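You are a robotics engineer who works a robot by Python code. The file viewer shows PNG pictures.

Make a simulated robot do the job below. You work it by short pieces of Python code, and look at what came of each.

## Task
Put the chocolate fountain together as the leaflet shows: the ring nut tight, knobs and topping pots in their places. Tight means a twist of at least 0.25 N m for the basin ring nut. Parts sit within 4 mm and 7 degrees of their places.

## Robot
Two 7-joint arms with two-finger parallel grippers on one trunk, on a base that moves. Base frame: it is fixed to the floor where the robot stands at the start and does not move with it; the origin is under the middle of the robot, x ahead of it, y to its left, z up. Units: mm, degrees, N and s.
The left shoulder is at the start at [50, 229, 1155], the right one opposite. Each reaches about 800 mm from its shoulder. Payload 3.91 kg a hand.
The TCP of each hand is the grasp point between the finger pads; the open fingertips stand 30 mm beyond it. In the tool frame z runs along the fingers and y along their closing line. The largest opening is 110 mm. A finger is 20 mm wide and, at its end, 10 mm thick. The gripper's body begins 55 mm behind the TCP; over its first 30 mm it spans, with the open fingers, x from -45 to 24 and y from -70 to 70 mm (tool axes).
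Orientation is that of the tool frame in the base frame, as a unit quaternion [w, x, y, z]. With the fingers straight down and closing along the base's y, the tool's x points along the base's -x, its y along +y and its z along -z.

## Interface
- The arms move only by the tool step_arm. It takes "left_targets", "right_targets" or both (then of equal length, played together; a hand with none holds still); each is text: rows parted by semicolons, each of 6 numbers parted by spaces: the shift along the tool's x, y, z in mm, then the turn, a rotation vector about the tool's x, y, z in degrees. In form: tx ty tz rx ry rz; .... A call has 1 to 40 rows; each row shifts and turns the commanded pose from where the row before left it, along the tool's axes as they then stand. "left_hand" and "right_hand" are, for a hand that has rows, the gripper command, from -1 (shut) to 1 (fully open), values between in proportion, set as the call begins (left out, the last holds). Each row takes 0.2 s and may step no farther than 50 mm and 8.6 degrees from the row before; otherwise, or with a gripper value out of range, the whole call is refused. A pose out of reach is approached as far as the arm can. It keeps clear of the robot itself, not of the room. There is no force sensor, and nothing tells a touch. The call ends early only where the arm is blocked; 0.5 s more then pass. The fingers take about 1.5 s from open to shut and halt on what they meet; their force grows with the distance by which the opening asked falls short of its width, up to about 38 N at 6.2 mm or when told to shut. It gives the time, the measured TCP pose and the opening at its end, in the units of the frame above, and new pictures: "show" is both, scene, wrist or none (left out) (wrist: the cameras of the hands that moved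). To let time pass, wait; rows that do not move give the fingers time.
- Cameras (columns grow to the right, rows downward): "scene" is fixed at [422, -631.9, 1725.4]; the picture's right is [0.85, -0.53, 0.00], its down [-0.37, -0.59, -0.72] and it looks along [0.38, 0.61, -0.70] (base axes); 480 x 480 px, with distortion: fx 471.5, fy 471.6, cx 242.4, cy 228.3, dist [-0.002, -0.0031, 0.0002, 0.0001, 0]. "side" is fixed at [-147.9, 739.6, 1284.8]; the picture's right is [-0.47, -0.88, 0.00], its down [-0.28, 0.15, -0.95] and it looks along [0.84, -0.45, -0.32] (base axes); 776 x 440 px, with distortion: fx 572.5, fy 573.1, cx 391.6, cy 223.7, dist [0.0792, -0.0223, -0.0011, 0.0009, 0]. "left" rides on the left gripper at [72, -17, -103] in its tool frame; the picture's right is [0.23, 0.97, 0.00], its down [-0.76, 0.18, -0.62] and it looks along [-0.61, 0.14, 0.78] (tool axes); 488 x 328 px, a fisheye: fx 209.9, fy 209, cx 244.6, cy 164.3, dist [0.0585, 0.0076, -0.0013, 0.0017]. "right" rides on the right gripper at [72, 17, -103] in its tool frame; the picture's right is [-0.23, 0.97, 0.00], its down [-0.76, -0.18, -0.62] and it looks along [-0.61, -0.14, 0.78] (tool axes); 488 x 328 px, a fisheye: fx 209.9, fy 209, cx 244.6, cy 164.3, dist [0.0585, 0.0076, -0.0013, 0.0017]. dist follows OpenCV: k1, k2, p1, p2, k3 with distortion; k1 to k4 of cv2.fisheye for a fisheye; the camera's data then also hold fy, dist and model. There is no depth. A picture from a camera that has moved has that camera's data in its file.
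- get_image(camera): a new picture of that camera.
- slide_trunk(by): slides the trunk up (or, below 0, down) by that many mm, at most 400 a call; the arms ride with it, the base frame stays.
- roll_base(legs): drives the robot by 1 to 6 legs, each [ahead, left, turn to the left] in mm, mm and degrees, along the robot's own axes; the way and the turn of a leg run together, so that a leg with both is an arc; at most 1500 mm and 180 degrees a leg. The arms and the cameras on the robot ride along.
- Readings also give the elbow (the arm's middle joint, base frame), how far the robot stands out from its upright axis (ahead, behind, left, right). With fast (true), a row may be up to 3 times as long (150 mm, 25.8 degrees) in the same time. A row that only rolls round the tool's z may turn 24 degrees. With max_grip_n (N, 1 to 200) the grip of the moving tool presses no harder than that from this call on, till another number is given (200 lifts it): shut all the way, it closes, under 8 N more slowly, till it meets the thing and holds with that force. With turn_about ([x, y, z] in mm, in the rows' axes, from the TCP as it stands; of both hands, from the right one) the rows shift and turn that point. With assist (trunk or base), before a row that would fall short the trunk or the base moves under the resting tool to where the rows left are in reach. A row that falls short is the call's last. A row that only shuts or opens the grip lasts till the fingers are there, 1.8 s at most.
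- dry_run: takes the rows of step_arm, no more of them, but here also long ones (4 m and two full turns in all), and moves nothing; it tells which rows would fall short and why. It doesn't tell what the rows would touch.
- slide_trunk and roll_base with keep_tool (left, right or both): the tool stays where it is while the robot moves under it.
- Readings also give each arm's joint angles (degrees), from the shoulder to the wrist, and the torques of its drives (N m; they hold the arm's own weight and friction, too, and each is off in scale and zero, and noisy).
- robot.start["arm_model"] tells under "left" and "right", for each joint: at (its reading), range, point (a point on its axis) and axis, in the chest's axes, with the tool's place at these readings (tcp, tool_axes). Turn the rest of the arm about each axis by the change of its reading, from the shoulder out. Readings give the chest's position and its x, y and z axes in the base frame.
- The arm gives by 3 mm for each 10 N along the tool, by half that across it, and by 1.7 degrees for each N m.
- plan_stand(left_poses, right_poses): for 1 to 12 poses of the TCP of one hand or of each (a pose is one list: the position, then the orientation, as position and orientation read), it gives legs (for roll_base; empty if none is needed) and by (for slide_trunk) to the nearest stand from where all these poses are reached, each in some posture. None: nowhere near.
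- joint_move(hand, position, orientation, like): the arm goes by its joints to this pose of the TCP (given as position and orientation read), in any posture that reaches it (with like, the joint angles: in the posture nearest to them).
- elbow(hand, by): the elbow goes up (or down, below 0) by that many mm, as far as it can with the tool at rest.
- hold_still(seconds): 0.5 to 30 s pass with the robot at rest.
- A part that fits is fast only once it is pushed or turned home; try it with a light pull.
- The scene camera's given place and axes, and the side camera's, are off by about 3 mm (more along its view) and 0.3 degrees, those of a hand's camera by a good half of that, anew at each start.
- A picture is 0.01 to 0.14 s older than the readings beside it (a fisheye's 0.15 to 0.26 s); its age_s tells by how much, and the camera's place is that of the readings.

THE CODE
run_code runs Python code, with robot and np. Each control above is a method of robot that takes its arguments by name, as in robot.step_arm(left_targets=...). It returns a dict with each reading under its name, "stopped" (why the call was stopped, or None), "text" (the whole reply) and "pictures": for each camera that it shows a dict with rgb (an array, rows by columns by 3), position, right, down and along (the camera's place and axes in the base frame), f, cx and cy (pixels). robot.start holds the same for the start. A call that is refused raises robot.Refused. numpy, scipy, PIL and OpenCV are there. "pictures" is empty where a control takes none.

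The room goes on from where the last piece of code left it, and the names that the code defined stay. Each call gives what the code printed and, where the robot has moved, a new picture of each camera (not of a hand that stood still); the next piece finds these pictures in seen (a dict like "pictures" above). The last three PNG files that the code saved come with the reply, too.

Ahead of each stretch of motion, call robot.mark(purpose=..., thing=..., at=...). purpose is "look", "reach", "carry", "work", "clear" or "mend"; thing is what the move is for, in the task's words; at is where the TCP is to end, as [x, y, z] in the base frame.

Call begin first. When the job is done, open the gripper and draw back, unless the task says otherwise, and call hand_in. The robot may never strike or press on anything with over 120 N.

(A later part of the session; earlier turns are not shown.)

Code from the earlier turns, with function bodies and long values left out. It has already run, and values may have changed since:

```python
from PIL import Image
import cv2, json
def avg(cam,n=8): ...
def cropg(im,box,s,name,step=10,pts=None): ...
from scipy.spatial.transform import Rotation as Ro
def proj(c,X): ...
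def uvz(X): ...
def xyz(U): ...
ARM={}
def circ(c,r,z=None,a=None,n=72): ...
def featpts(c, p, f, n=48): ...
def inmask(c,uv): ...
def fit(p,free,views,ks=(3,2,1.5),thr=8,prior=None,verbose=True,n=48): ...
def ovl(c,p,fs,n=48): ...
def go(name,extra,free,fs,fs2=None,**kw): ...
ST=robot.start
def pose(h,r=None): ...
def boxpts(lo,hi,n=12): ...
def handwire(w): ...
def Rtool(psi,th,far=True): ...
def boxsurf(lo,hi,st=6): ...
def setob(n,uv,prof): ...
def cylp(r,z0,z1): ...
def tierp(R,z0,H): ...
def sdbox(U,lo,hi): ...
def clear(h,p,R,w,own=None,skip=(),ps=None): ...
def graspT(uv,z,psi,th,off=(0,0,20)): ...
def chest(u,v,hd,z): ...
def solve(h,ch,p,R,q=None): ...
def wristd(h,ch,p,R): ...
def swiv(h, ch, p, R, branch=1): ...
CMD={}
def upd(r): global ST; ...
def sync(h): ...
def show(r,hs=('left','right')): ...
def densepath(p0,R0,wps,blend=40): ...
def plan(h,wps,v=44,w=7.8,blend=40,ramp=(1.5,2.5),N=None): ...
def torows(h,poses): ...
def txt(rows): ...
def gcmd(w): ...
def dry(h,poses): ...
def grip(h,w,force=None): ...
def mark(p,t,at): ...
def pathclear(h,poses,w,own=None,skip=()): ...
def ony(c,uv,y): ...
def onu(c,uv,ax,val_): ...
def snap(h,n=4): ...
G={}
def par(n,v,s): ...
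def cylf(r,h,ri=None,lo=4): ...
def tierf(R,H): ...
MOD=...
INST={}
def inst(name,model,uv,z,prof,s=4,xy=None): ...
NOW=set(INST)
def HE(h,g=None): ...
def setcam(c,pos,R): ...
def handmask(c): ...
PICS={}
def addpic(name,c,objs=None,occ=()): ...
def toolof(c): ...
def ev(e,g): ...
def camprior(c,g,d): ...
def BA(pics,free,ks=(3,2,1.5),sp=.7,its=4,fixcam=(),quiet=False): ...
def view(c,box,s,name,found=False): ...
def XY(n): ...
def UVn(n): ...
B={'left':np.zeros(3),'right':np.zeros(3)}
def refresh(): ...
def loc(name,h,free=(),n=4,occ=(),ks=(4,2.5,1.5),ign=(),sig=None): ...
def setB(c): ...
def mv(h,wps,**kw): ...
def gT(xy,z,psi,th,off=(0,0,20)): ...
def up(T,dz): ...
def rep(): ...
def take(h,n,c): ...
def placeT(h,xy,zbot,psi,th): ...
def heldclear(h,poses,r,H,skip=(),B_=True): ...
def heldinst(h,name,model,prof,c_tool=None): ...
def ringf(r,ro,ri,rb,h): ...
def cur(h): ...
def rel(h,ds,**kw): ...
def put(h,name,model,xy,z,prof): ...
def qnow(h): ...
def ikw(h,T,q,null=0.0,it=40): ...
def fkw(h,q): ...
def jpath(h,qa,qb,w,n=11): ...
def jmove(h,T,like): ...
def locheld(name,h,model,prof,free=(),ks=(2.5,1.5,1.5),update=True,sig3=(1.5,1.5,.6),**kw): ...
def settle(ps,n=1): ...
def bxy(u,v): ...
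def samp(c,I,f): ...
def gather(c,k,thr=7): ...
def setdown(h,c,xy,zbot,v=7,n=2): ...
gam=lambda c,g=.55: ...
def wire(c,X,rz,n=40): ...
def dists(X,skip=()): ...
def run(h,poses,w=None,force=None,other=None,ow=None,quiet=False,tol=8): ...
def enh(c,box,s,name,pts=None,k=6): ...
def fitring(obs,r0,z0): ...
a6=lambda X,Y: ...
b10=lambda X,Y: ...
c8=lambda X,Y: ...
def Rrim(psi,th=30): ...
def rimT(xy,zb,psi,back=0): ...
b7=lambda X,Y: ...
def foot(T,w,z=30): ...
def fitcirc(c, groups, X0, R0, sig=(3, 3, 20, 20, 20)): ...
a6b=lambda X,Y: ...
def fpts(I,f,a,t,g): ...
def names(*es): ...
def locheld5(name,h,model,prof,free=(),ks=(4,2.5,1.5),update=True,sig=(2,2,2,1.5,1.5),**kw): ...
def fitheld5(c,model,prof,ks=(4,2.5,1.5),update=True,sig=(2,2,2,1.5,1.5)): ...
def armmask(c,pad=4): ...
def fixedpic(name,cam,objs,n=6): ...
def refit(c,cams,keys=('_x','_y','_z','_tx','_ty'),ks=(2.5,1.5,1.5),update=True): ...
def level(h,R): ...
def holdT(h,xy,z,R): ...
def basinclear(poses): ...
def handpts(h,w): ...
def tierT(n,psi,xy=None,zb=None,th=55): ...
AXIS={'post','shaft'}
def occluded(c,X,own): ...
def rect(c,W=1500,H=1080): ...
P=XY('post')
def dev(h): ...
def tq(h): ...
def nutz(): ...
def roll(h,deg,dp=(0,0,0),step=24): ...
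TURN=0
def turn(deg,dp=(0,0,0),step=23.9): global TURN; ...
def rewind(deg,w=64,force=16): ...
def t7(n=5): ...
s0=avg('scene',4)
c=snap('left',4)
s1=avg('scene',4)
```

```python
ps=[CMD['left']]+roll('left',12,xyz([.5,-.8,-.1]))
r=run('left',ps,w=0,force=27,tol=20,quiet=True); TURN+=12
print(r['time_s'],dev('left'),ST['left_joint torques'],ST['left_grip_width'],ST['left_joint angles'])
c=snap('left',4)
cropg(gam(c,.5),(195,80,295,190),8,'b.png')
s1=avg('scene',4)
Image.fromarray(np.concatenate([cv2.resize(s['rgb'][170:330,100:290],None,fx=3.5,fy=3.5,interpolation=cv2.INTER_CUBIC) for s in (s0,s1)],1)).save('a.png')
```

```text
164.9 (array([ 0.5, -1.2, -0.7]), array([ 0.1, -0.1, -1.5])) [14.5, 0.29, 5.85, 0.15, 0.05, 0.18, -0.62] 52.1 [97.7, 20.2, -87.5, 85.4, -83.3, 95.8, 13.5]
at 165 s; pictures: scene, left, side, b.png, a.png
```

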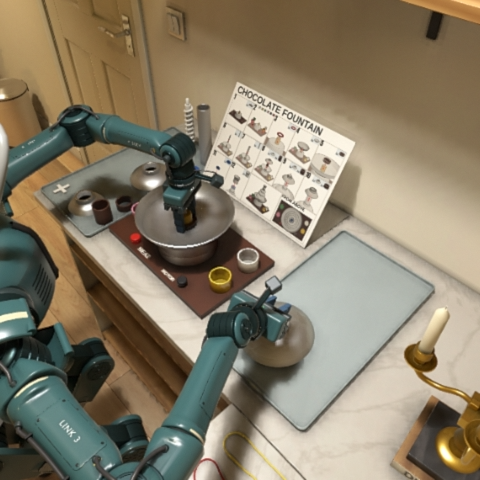

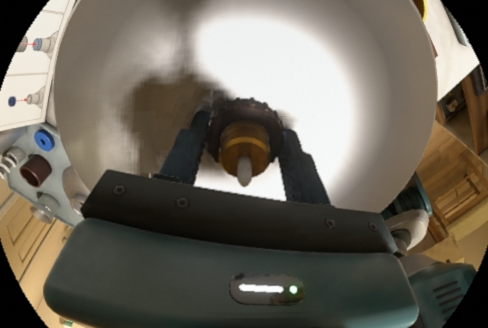

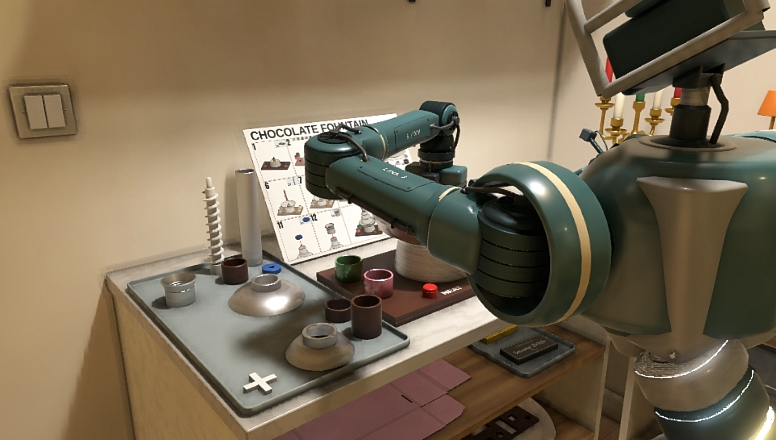

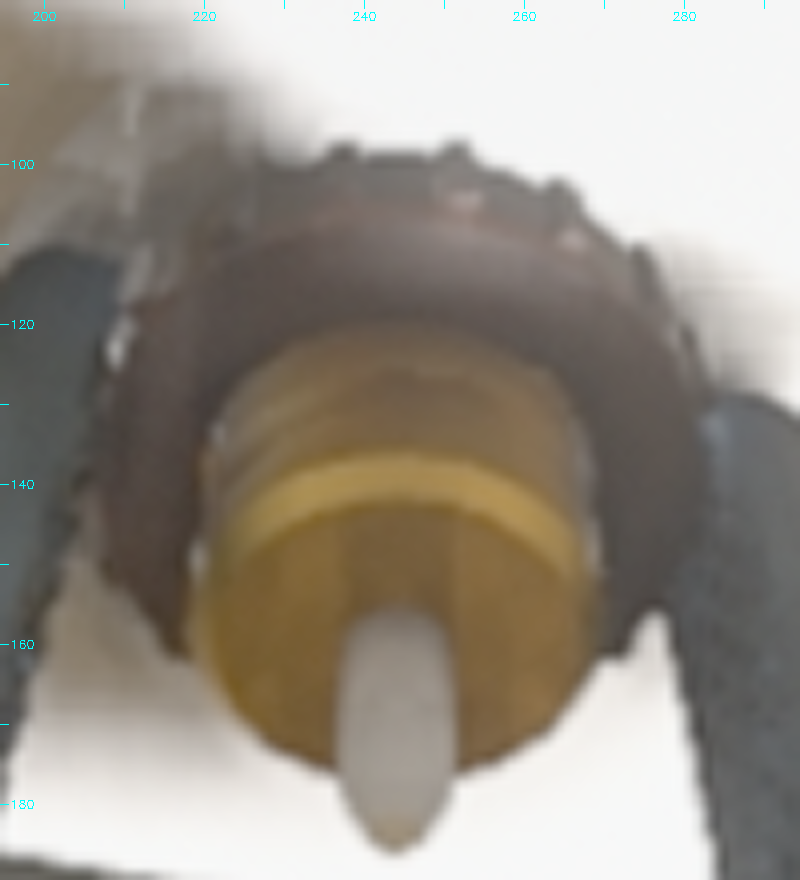

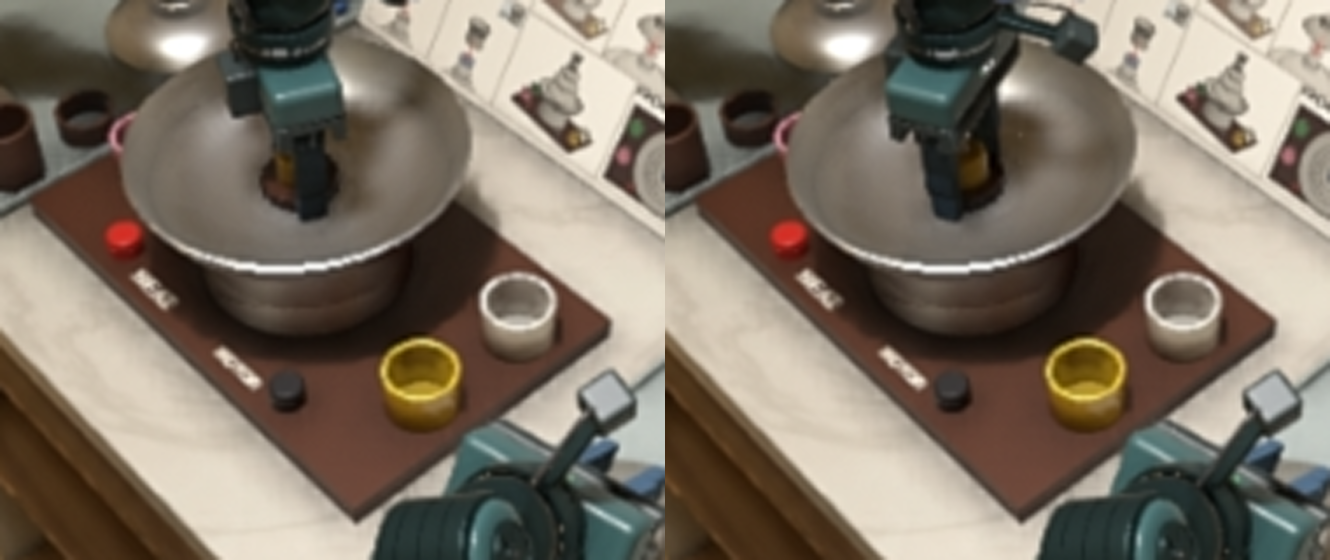

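```python
cs=fixedpic('siA','side',set(NOW),n=10); cc=fixedpic('scA','scene',set(NOW),n=10)
A=np.r_[XY('auger'),G['ZT']]
W=wire(cs,A,[(15,0),(15,20),(15,100),(15,170),(4,195)],n=24)+wire(cs,np.r_[XY('tube'),G['ZT']],[(20,0),(20,195)],n=30)
cropg(cs['rgb'],(190,160,290,290),8,'a.png')
cropg(cs['rgb'],(190,160,290,290),8,'b.png',pts=W)
W=wire(cc,A,[(15,0),(15,20),(15,100),(15,170),(4,195)],n=24)+wire(cc,np.r_[XY('tube'),G['ZT']],[(20,0),(20,195)],n=30)
cropg(cc['rgb'],(160,90,225,185),10,'c.png',pts=W)
```

```text
at 165 s; pictures: a.png, b.png, c.png
```

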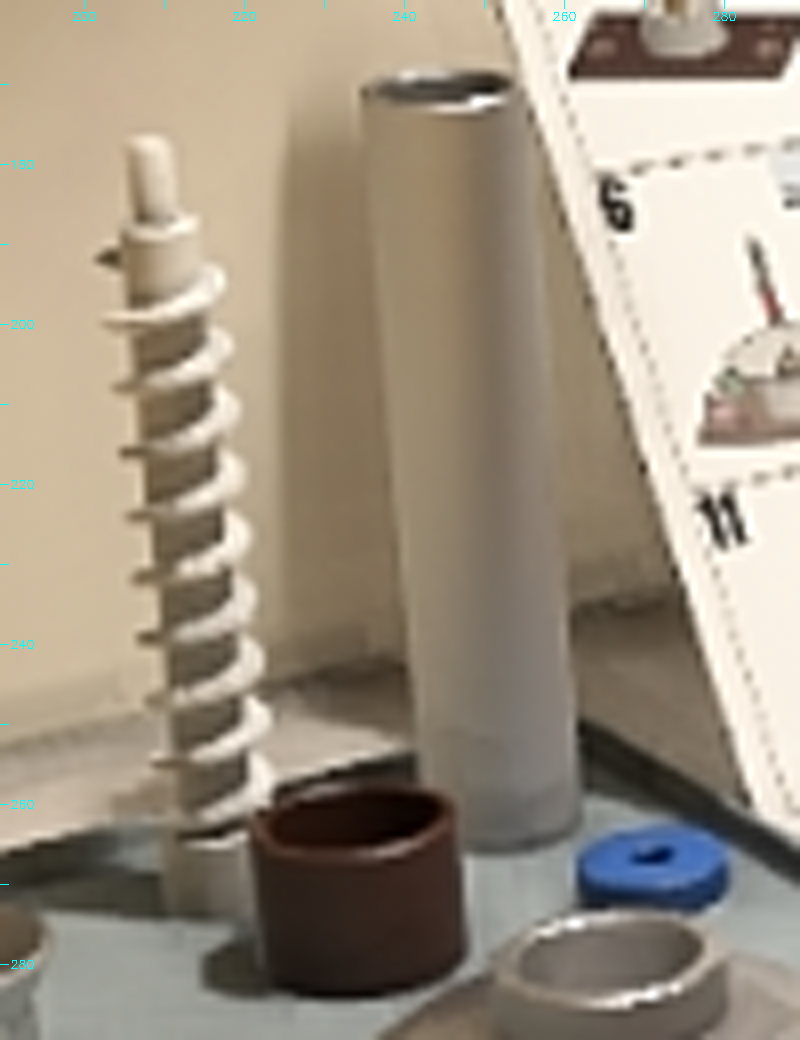

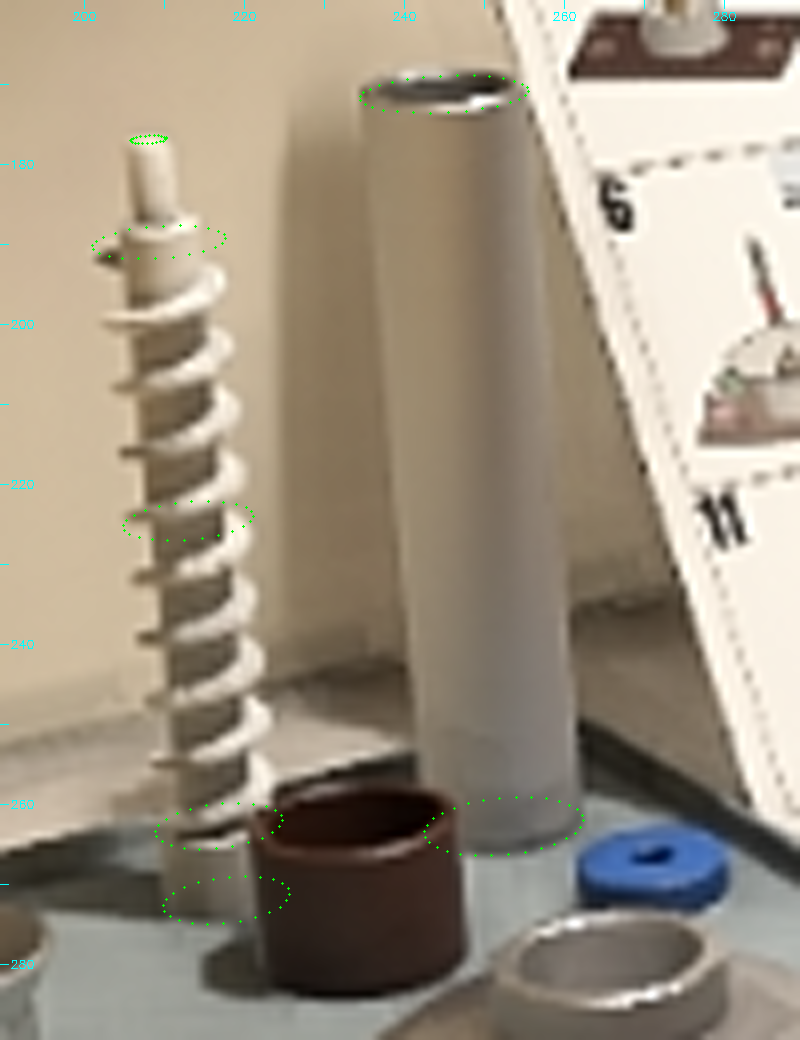

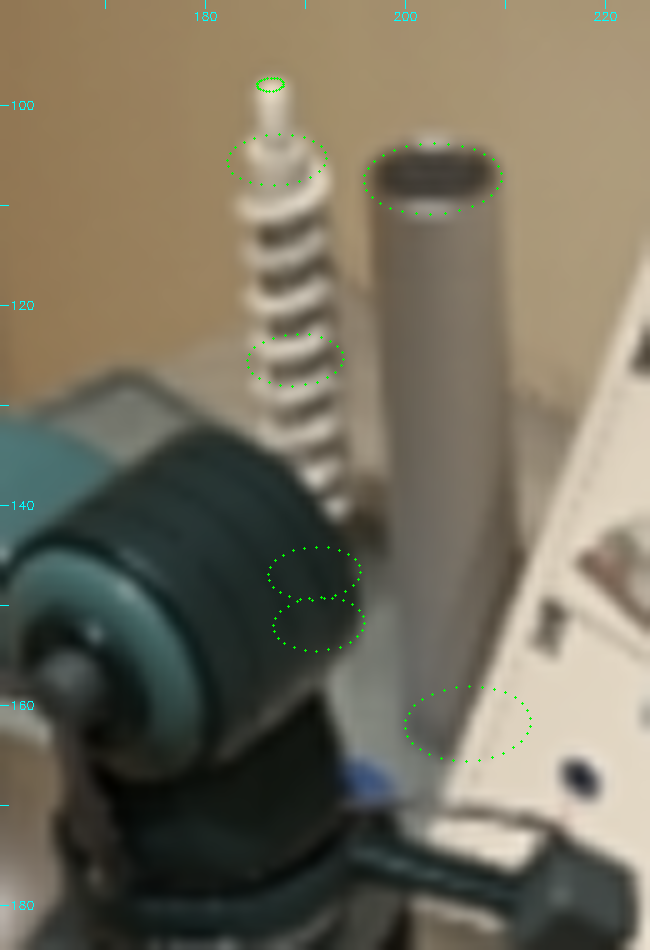

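```python
par('nutP_z',908.3,1.5); put('left','nutP','nut',P,'nutP_z',[(27.5,0,12)]); AXIS.add('nutP')
for k,v,s in [('rah',14.8,1),('hah',19,2),('rat',5.5,.7),('rac',9,.7),('hac',173,2),('hau',195,2)]: par(k,v,s)
MOD['auger']=[('near','rah','0'),('sil','rah','2','hah-3'),('sil','rat','hac+4','hau-4'),('sil','rac','hac-7','hac-1')]
INST['auger']['m']='auger'
CH=(np.array(ST['chest position']),np.array(ST['chest axes']).T)
for th in (55,65):
  for psi in (-10,-20,-30,-40,-50):
    T=gT(XY('auger'),930,psi,th,(0,0,12))
    s=swiv('left',CH,*T)
    print(th,psi,'clear',clear('left',*T,52,own='auger'),'wr',round(wristd('left',CH,*T)),s)
```

```text
55 -10 clear (15.328667180474689, 'fin-tube') wr 514 (np.float64(48.993779665399074), array([  82.,   58.,  -80.,   73., -115.,   39.,   25.]), array([ 601.,  487., 1039.]))
55 -20 clear (15.471181163937132, 'fin-tube') wr 528 (np.float64(66.07132443044982), array([ 80.,  59., -76.,  68., -97.,  38.,   0.]), array([ 600.,  488., 1034.]))
55 -30 clear (14.321079311615065, 'fin-tube') wr 547 (np.float64(58.70281925585866), array([ 77.,  57., -71.,  61., -80.,  42., -25.]), array([ 605.,  482., 1027.]))
55 -40 clear (15.912926111530233, 'fin-tube') wr 570 (np.float64(48.13034341670294), array([ 77.,  53., -66.,  50., -69.,  51., -45.]), array([ 617.,  467., 1024.]))
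55 -50 clear (19.87340001805611, 'fin-tube') wr 595 (np.float64(31.676082083362356), array([ 80.,  46., -64.,  34., -62.,  64., -63.]), array([ 639.,  437., 1030.]))
65 -10 clear (15.969737025613895, 'fin-tube') wr 500 (np.float64(33.553061020225364), array([  73.,   61.,  -73.,   78., -130.,   30.,   36.]), array([ 587.,  498., 1016.]))
65 -20 clear (15.461382932621852, 'fin-tube') wr 515 (np.float64(63.391801875904754), array([  74.,   62.,  -74.,   73., -101.,   24.,    3.]), array([ 585.,  501., 1021.]))
65 -30 clear (14.290203056389387, 'fin-tube') wr 536 (np.float64(62.83640323360215), array([ 71.,  60., -67.,  65., -73.,  31., -32.]), array([ 589.,  495., 1011.]))
65 -40 clear (15.865557079329783, 'fin-tube') wr 562 (np.float64(51.79072029680213), array([ 70.,  56., -61.,  54., -59.,  43., -54.]), array([ 603.,  479., 1004.]))
65 -50 clear (19.816948999254762, 'fin-tube') wr 591 (np.float64(35.052792559370005), array([ 74.,  49., -58.,  37., -53.,  59., -70.]), array([ 628.,  449., 1009.]))
at 165 s; pictures: none, as the robot has not moved
```

```python
for z in (950,1050,1150,1280):
  for psi in (-30,-45,-60,-75):
    T=gT(P,z,psi,55,(0,0,12)); s=swiv('left',CH,*T)
    print(z,psi,'wr',round(wristd('left',CH,*T)),None if s is None else (round(s[0]),s[1].astype(int).tolist(),s[2].astype(int).tolist()))
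print(np.degrees(ARM['left']['lim']).round().tolist())
Ta=gT(XY('auger'),930,-30,55,(0,0,12))
Tpre=(Ta[0]-Ta[1][:,2]*55,Ta[1])
p0,R0=cur('left')
ps=mv('left',[(p0+[0,0,85],R0),Tpre],v=44,blend=40,ramp=(2.5,3))
print(len(ps),[ (round(clear('left',p,R,64,skip=('basinP','nutP','post'))[0]),round(uvz(p)[2])) for p,R in ps])
print([round(clear('left',p,R,64)[0]) for p,R in ps])
print(dry('left',ps))
```

```text
950 -30 wr 303 (16, [75, 37, -73, 128, -146, 82, 67], [657, 392, 998])
950 -45 wr 308 (17, [81, 46, -79, 127, -135, 61, 56], [641, 433, 1028])
950 -60 wr 329 (22, [78, 50, -76, 122, -118, 48, 30], [628, 453, 1022])
950 -75 wr 362 (29, [52, 39, -41, 115, -104, 66, -6], [614, 415, 919])
1050 -30 wr 321 (20, [94, 36, -72, 124, -127, 84, 68], [665, 388, 1086])
1050 -45 wr 326 (21, [81, 39, -58, 123, -121, 77, 45], [657, 404, 1032])
1050 -60 wr 346 (25, [73, 40, -48, 119, -110, 73, 23], [650, 409, 1000])
1050 -75 wr 377 (33, [70, 39, -43, 111, -95, 72, 1], [648, 407, 988])
1150 -30 wr 366 (30, [110, 34, -72, 114, -111, 85, 62], [651, 381, 1160])
1150 -45 wr 370 (31, [100, 37, -60, 113, -106, 80, 43], [658, 394, 1113])
1150 -60 wr 388 (35, [92, 38, -51, 109, -97, 77, 23], [661, 397, 1081])
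1150 -75 wr 416 (42, [92, 40, -53, 102, -81, 72, 2], [657, 406, 1083])
1280 -30 wr 452 (32, [132, 29, -78, 92, -93, 83, 51], [606, 363, 1250])
1280 -45 wr 455 (37, [126, 33, -72, 91, -87, 78, 34], [619, 379, 1224])
1280 -60 wr 470 (40, [121, 34, -68, 87, -77, 75, 16], [628, 386, 1204])
1280 -75 wr 494 (39, [118, 34, -66, 80, -65, 76, -3], [637, 381, 1193])
[[-66.0, 170.0], [-23.0, 147.0], [-147.0, 147.0], [2.0, 144.0], [-164.0, 164.0], [-115.0, 115.0], [-172.0, 172.0]]
15 [(104, 950), (121, 975), (153, 1014), (144, 1022), (124, 1016), (111, 1011), (101, 1005), (92, 999), (88, 994), (58, 988), (45, 982), (19, 976), (11, 972), (20, 969), (25, 968)]
[-7, -5, 26, 26, 33, 27, 21, 39, 75, 58, 45, 19, 11, 20, 25]
every row is in reach
at 165 s; pictures: scene, side
```

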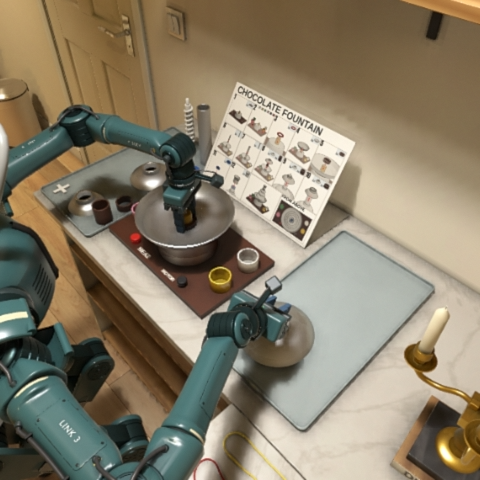

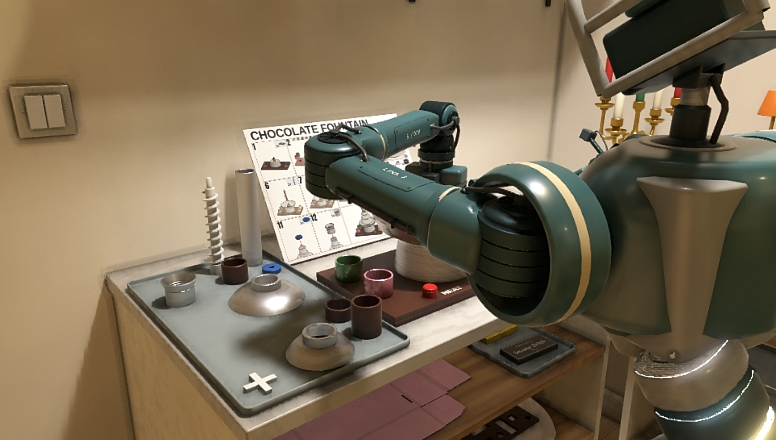

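```python
hd=Ta[1][:,2]*[1,1,0]; hd/=np.linalg.norm(hd)
W1=(Tpre[0]-hd*65+[0,0,18],Ta[1])
ps=mv('left',[(p0+[0,0,85],R0),W1,Tpre],v=46,blend=45,ramp=(2.5,2.5))
print(len(ps),[round(clear('left',p,R,64)[0]) for p,R in ps], dry('left',ps))
assert min(clear('left',p,R,64)[0] for p,R in ps[3:])>14
mark('clear','ring nut',p0+[0,0,85])
grip('left',64)
mark('reach','auger',Ta[0])
run('left',settle(ps,1))
c=loc('L28','left',free=['auger_x','auger_y','rah','hah','rat','rac'])
print({k:round(G[k],2) for k in ['rah','hah','rat','rac','hac','hau']},UVn('auger'),UVn('tube'))
view(c,(120,0,400,240),3.5,'a.png')
```

```text
15 [-7, -1, 26, 28, 35, 29, 34, 67, 99, 87, 69, 71, 53, 31, 25] every row is in reach
t 165.5 stopped None
  left uvz [769.5  15.8 941.2] w 63.8 meas-cmd [ 0.8 -1.1 -0.7] [0.1, -0.05, 0.21] q [98, 20, -88, 85, -83, 96, 12] elb [ 683.  301. 1100.]
t 169.2 stopped None
  left uvz [994.4 374.3 967.1] w 63.8 meas-cmd [-0.2 -0.3 -0.8] [0.08, -0.07, 0.32] q [81, 67, -74, 73, -80, 43, -19] elb [ 564.  520. 1046.]
L28 n 261 med 0.27 dev [-1.2, 0.69, 0.25, -0.02, 0.03, -0.04] sd [0.35, 0.25, 0.3]
  true-cmd [-0.48, 0.8, -0.46] [0.03, -0.09, 0.24] B [1.15, 0.46, 0.54]
{'rah': np.float64(14.81), 'hah': np.float64(19.0), 'rat': np.float64(5.24), 'rac': np.float64(8.96), 'hac': 173.0, 'hau': 195.0} [1044.7  346.8] [1044.1  272.1]
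at 169 s; pictures: scene, left, side, a.png
```

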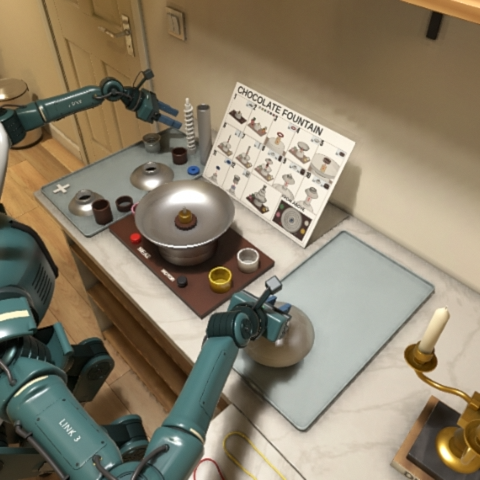

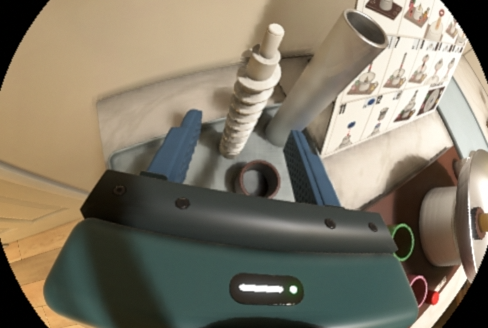

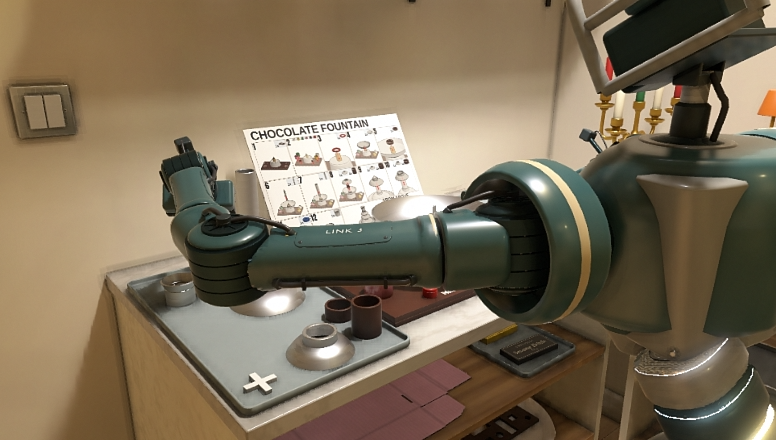

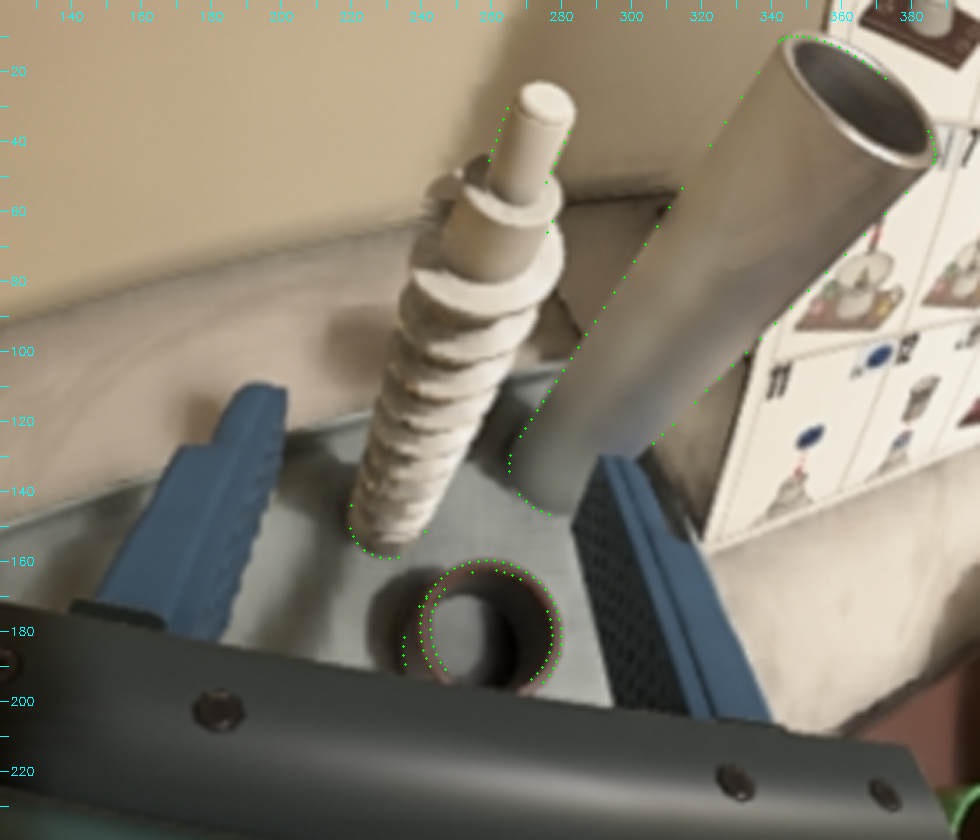

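```python
par('rti',17,1); par('hau',195,2)
MOD['auger']=[('near','rah','0'),('sil','rah','2','hah-3'),('sil','rat','hac+4','hau-3'),('sil','rac','hac-7','hac-1'),('far','rat','hau-1'),('near','rac','hac')]
MOD['tube']=[('far','rt','ht'),('near','rt','0'),('sil','rt','4','ht-4'),('in','rti','ht')]
sd=BA(['L28','siA','scA'],['auger_x','auger_y','rah','rat','rac','hac','hau','rti','tube_x','tube_y'],ks=(2.5,1.5,1.5),fixcam=['siA','scA'])
print({k:(round(G[k],2),round(v,2)) for k,v in sd.items()},UVn('auger'),UVn('tube'))
c=PICS['L28']; tp,tR=toolof(c); print(tp-CMD['left'][0])
view(c,(210,0,400,170),5.5,'a.png'); view(PICS['siA'],(190,160,290,290),8,'b.png')
```

```text
L28 n 331 med 0.27 dev [-1.04, 0.64, -0.33, -0.06, 0.07, -0.02] sd [0.35, 0.24, 0.24]
siA n 474 med 0.28 dev [3.12, 2.9, -2.01, -0.15, 0.08, -0.08] sd [0.0, 0.0, 0.0]
scA n 399 med 0.28 dev [-2.41, -0.14, -0.46, -0.0, -0.06, -0.16] sd [0.0, 0.0, 0.0]
{'auger_x': (np.float64(956.12), np.float64(0.48)), 'auger_y': (np.float64(544.84), np.float64(0.29)), 'rah': (np.float64(14.64), np.float64(0.5)), 'rat': (np.float64(4.97), np.float64(0.16)), 'rac': (np.float64(8.86), np.float64(0.24)), 'hac': (np.float64(173.46), np.float64(0.51)), 'hau': (np.float64(194.22), np.float64(0.43)), 'rti': (np.float64(17.66), np.float64(0.21)), 'tube_x': (np.float64(970.59), np.float64(0.26)), 'tube_y': (np.float64(471.44), np.float64(0.21))} [1044.3  346.9] [1044.2  272.1]
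[-0.3  0.8 -1. ]
at 169 s; pictures: a.png, b.png
```

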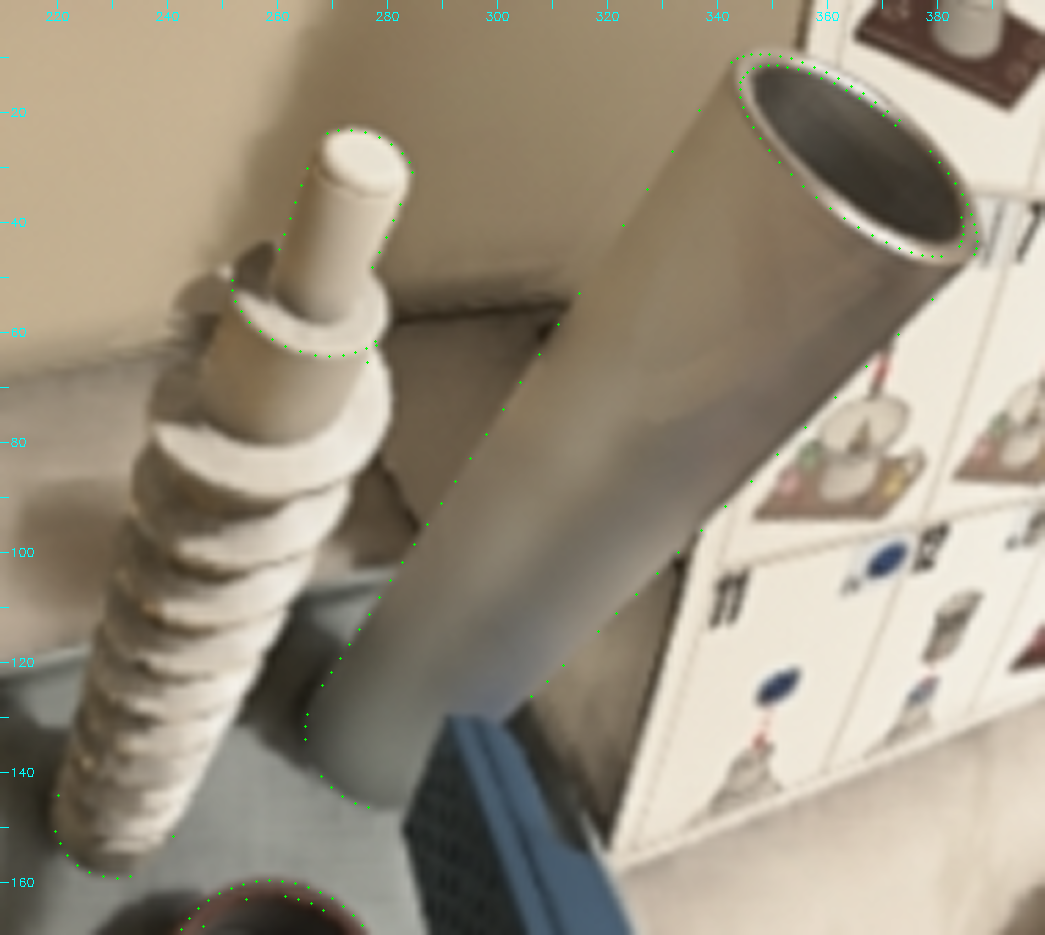

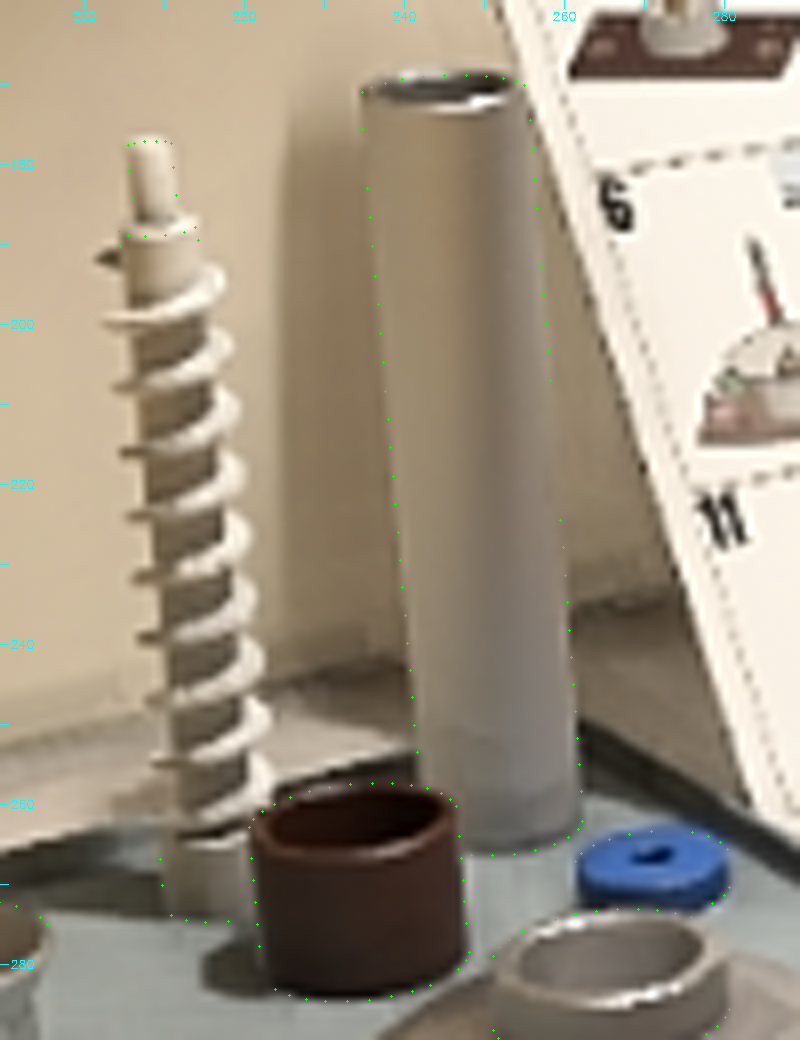

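```python
B['left']=np.array([0,0.75,-0.6]); refresh()
Ta=gT(XY('auger'),930,-30,55,(0,0,12))
ps=mv('left',[Ta],v=20,ramp=(1.5,2))
print(len(ps),pathclear('left',ps,56,own='auger'))
run('left',ps,w=46)
grip('left',0,force=25)
c=loc('L29','left',ign=['auger'])
take('left','auger',c)
PA=[(15,0,170),(9,170,174),(5,174,195)]
c=locheld5('L30','left','auger',PA)
view(c,(170,30,380,230),5,'a.png')
```

```text
5 (11.5, 'fin-tube', 4)
t 170.5 stopped None
  left uvz [1035.4  351.4  936.8] w 45.7 meas-cmd [-0.3  0.3 -0.7] [-0.01, -0.05, 0.01] q [81, 57, -75, 61, -78, 42, -24] elb [ 608.  482. 1030.]
t 171.7 stopped None
  left uvz [1035.3  351.4  937.1] w 27.4 meas-cmd [-0.4  0.3 -0.4] [0.09, -0.07, 0.06] q [81, 57, -75, 61, -78, 42, -24] elb [ 605.  483. 1029.]
L29 n 144 med 0.43 dev [-0.48, 0.21, -0.74, 0.01, 0.05, 0.03] sd [0.28, 0.34, 0.17]
  true-cmd [-0.78, 0.11, -1.06] [0.06, 0.04, 0.12] B [0.0, 0.75, -0.6]
held offset [-87.   -0.8  73.7]
L30 n 147 med 0.40 dev [-0.49, 0.23, -0.73, 0.01, 0.05, 0.02] sd [0.28, 0.32, 0.17]
  true-cmd [-0.79, 0.12, -1.06] [0.06, 0.04, 0.11] B [0.0, 0.75, -0.6]
  held at uvz [1044.22, 346.58, 822.53] lean uv deg [-0.15, -0.44] in tool [-87.23, -0.37, 73.96] was [-87.04, -0.75, 73.73] sd [1.6, 1.53, 0.27, 0.5, 0.52]
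at 172 s; pictures: scene, left, side, a.png
```

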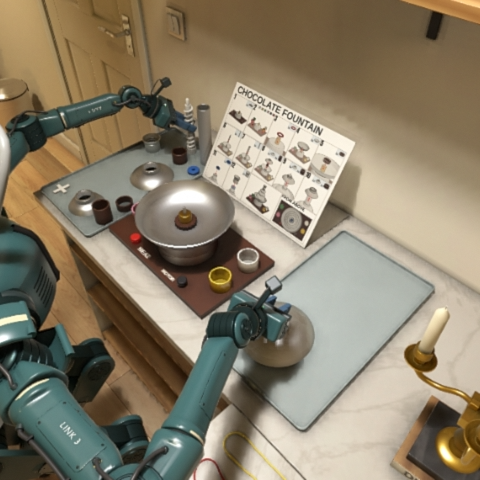

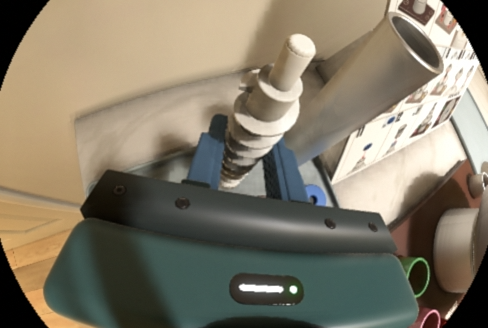

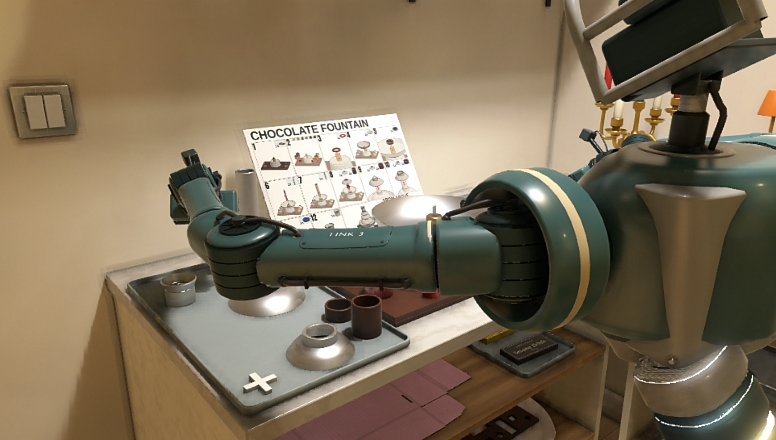

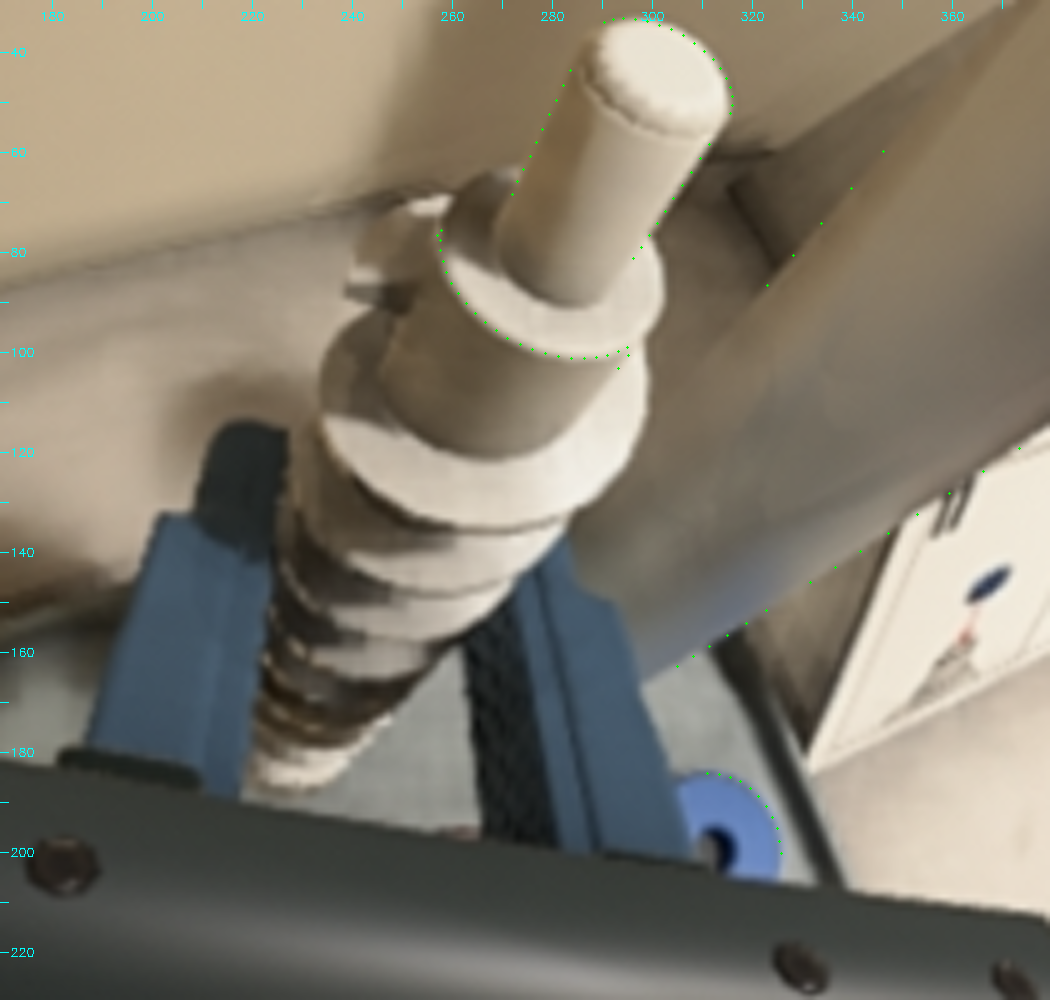

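```python
def wireT(c,X,ax,rz,n=40):
    ax=np.array(ax)/np.linalg.norm(ax); k=np.cross([0,0,1.],ax); Rr=Ro.from_rotvec(k).as_matrix()
    return [proj(c,circ(np.array([0,0,z]),r,n=n)@Rr.T+X) for r,z in rz]
c=PICS['L30']
cropg(c['rgb'],(205,150,275,205),14,'a.png',pts=wireT(c,c['heldX'],c['heldax'],[(G['rah'],0),(G['rah'],19)],n=50))
p0,R0=cur('left')
for psi in (-40,):
    R=level('left',Rtool(psi,55)); T=holdT('left',P,969,R)
    ps=mv('left',[(p0+[0,0,70]-hd*8,R0),(p0+[0,0,175]-hd*150,R0),up(T,30),T],v=42,blend=60,ramp=(2,3))
    print(len(ps),heldclear('left',ps,15,195),[round(clear('left',p,R,28)[0]) for p,R in ps],dry('left',ps))
```

```text
19 [(9.0, 'tray', 0), (16.6, 'spM', 1), (37.6, 'spM', 2), (64.7, 'spM', 3), (83.0, 'crown', 4), (105.0, 'crown', 5), (128.8, 'crown', 6), (134.2, 'tierM', 7), (134.3, 'tierM', 8), (134.5, 'tierM', 9), (115.9, 'basinP', 10), (81.0, 'basinP', 11), (54.4, 'basinP', 12), (48.7, 'basinP', 13), (48.8, 'basinP', 14), (38.8, 'post', 15), (26.6, 'post', 16), (12.8, 'post', 17), (8.9, 'post', 18)] [24, 26, 37, 61, 96, 133, 158, 159, 153, 155, 167, 148, 138, 138, 132, 122, 116, 99, 93] every row is in reach
at 172 s; pictures: scene, side, a.png
```

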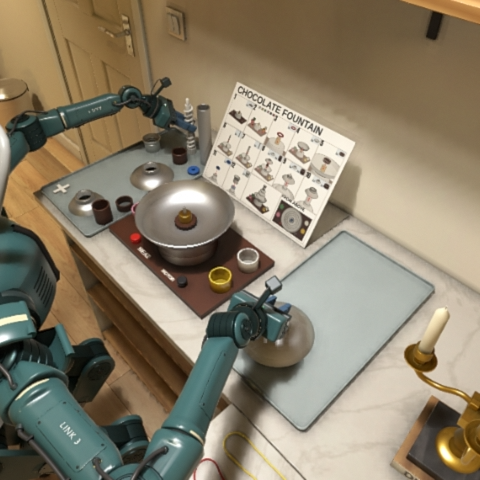

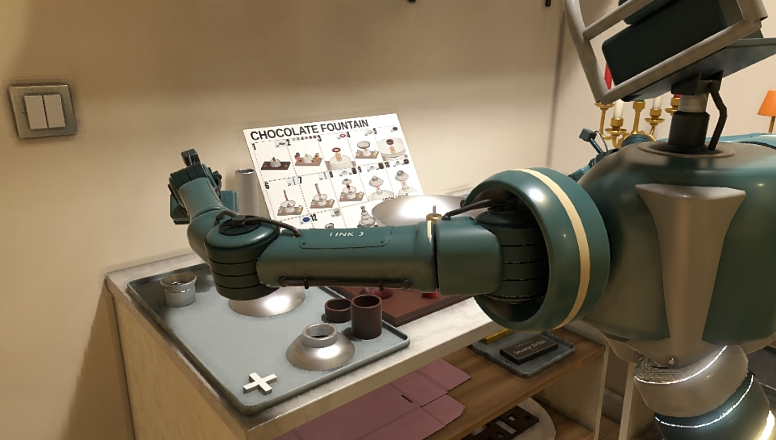

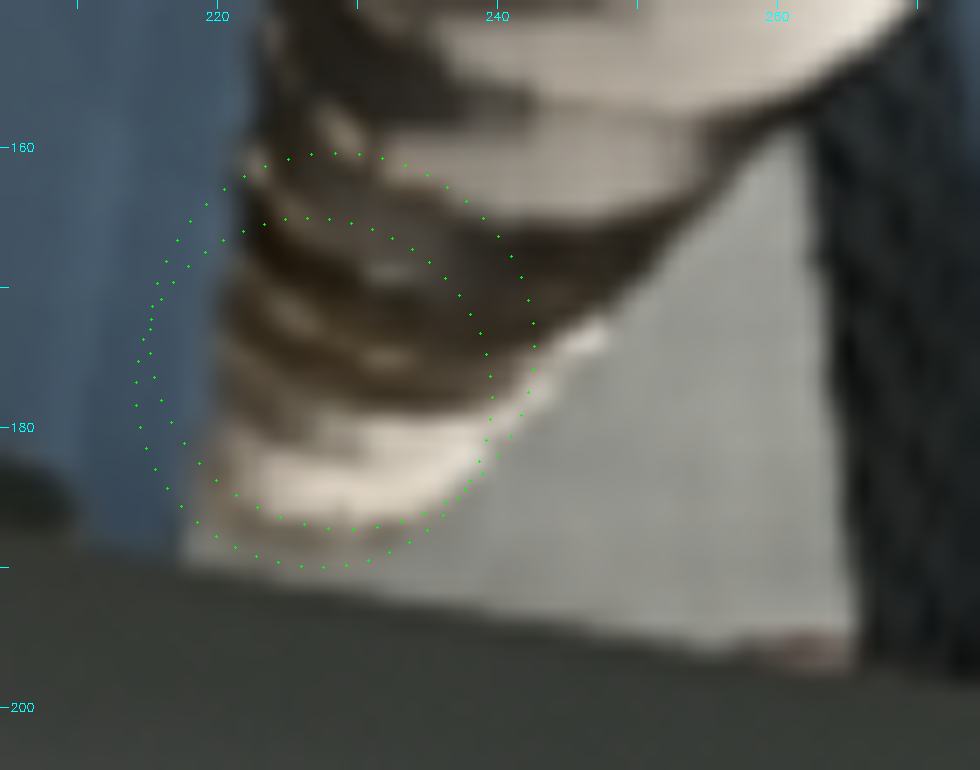

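```python
ps=mv('left',[(p0+[0,0,70]-hd*8,R0),(p0+xyz([-125,-35,172]),R0),up(T,26),T],v=42,blend=60,ramp=(2,3))
hc=heldclear('left',ps,15,195); hh=[round(clear('left',p,R,28)[0]) for p,R in ps]
print(len(ps),hc,hh)
assert min(hh)>18 and min(a[0] for a in hc[1:-2])>14
B['left']=np.array([0.2,0.0,0.0])
T=holdT('left',P,969,R)
ps=mv('left',[(p0+[0,0,70]-hd*8,R0),(p0+xyz([-125,-35,172]),R0),up(T,26),T],v=42,blend=60,ramp=(2,3))
mark('carry','auger',holdT('left',P,945,R)[0])
run('left',settle(ps,2))
c=locheld5('L31','left','auger',PA,sig=(1.5,1.5,1,.5,.5))
ex=refit(c,['scene','side'],update=False)
view(c,(100,0,400,230),3.3,'a.png')
X=c['heldX'];ax=c['heldax']
cropg(ex[0]['rgb'],(160,130,215,235),9,'b.png',pts=wireT(ex[0],X,ax,[(G['rah'],0),(G['rat'],194)],n=24)+wire(ex[0],[*P,0],[(15.8,943),(4,961)],n=24))
cropg(ex[1]['rgb'],(400,100,470,230),7,'c.png',pts=wireT(ex[1],X,ax,[(G['rah'],0),(G['rat'],194)],n=24)+wire(ex[1],[*P,0],[(15.8,943),(4,961)],n=24))
```

```text
16 [(9.4, 'tray', 0), (16.5, 'spM', 1), (40.3, 'spM', 2), (46.8, 'tube', 3), (62.4, 'tube', 4), (82.6, 'tube', 5), (103.7, 'tube', 6), (126.4, 'tube', 7), (88.5, 'basinP', 8), (56.5, 'basinP', 9), (45.0, 'basinP', 10), (45.0, 'basinP', 11), (39.3, 'post', 12), (24.7, 'post', 13), (13.0, 'post', 14), (8.9, 'post', 15)] [24, 26, 25, 39, 71, 99, 118, 136, 149, 136, 134, 132, 119, 114, 100, 93]
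t 175.4 stopped None
  left uvz [ 760.6   23.2 1083.4] w 27.5 meas-cmd [ 0.5 -1.6  0.5] [0.2, -0.05, 0.02] q [104, 42, -77, 121, -114, 70, 57] elb [ 646.  414. 1119.]
L31 n 207 med 0.18 dev [-1.17, 0.33, 0.07, 0.02, 0.11, 0.03] sd [0.48, 0.5, 0.31]
  true-cmd [-0.54, -0.94, 0.32] [0.19, 0.15, 0.1] B [0.2, 0.0, 0.0]
  held at uvz [767.24, 17.42, 969.46] lean uv deg [0.09, -0.13] in tool [-87.19, -0.38, 73.71] was [-87.23, -0.37, 73.96] sd [0.98, 0.99, 0.24, 0.32, 0.31]
  refit uvz [767.35, 17.18, 969.27] lean [0.08, -0.1] in tool [-87.21, -0.27, 74.01] sd [0.74, 0.8, 0.22, 0.26, 0.24]
at 175 s; pictures: scene, left, side, a.png, b.png, c.png
```

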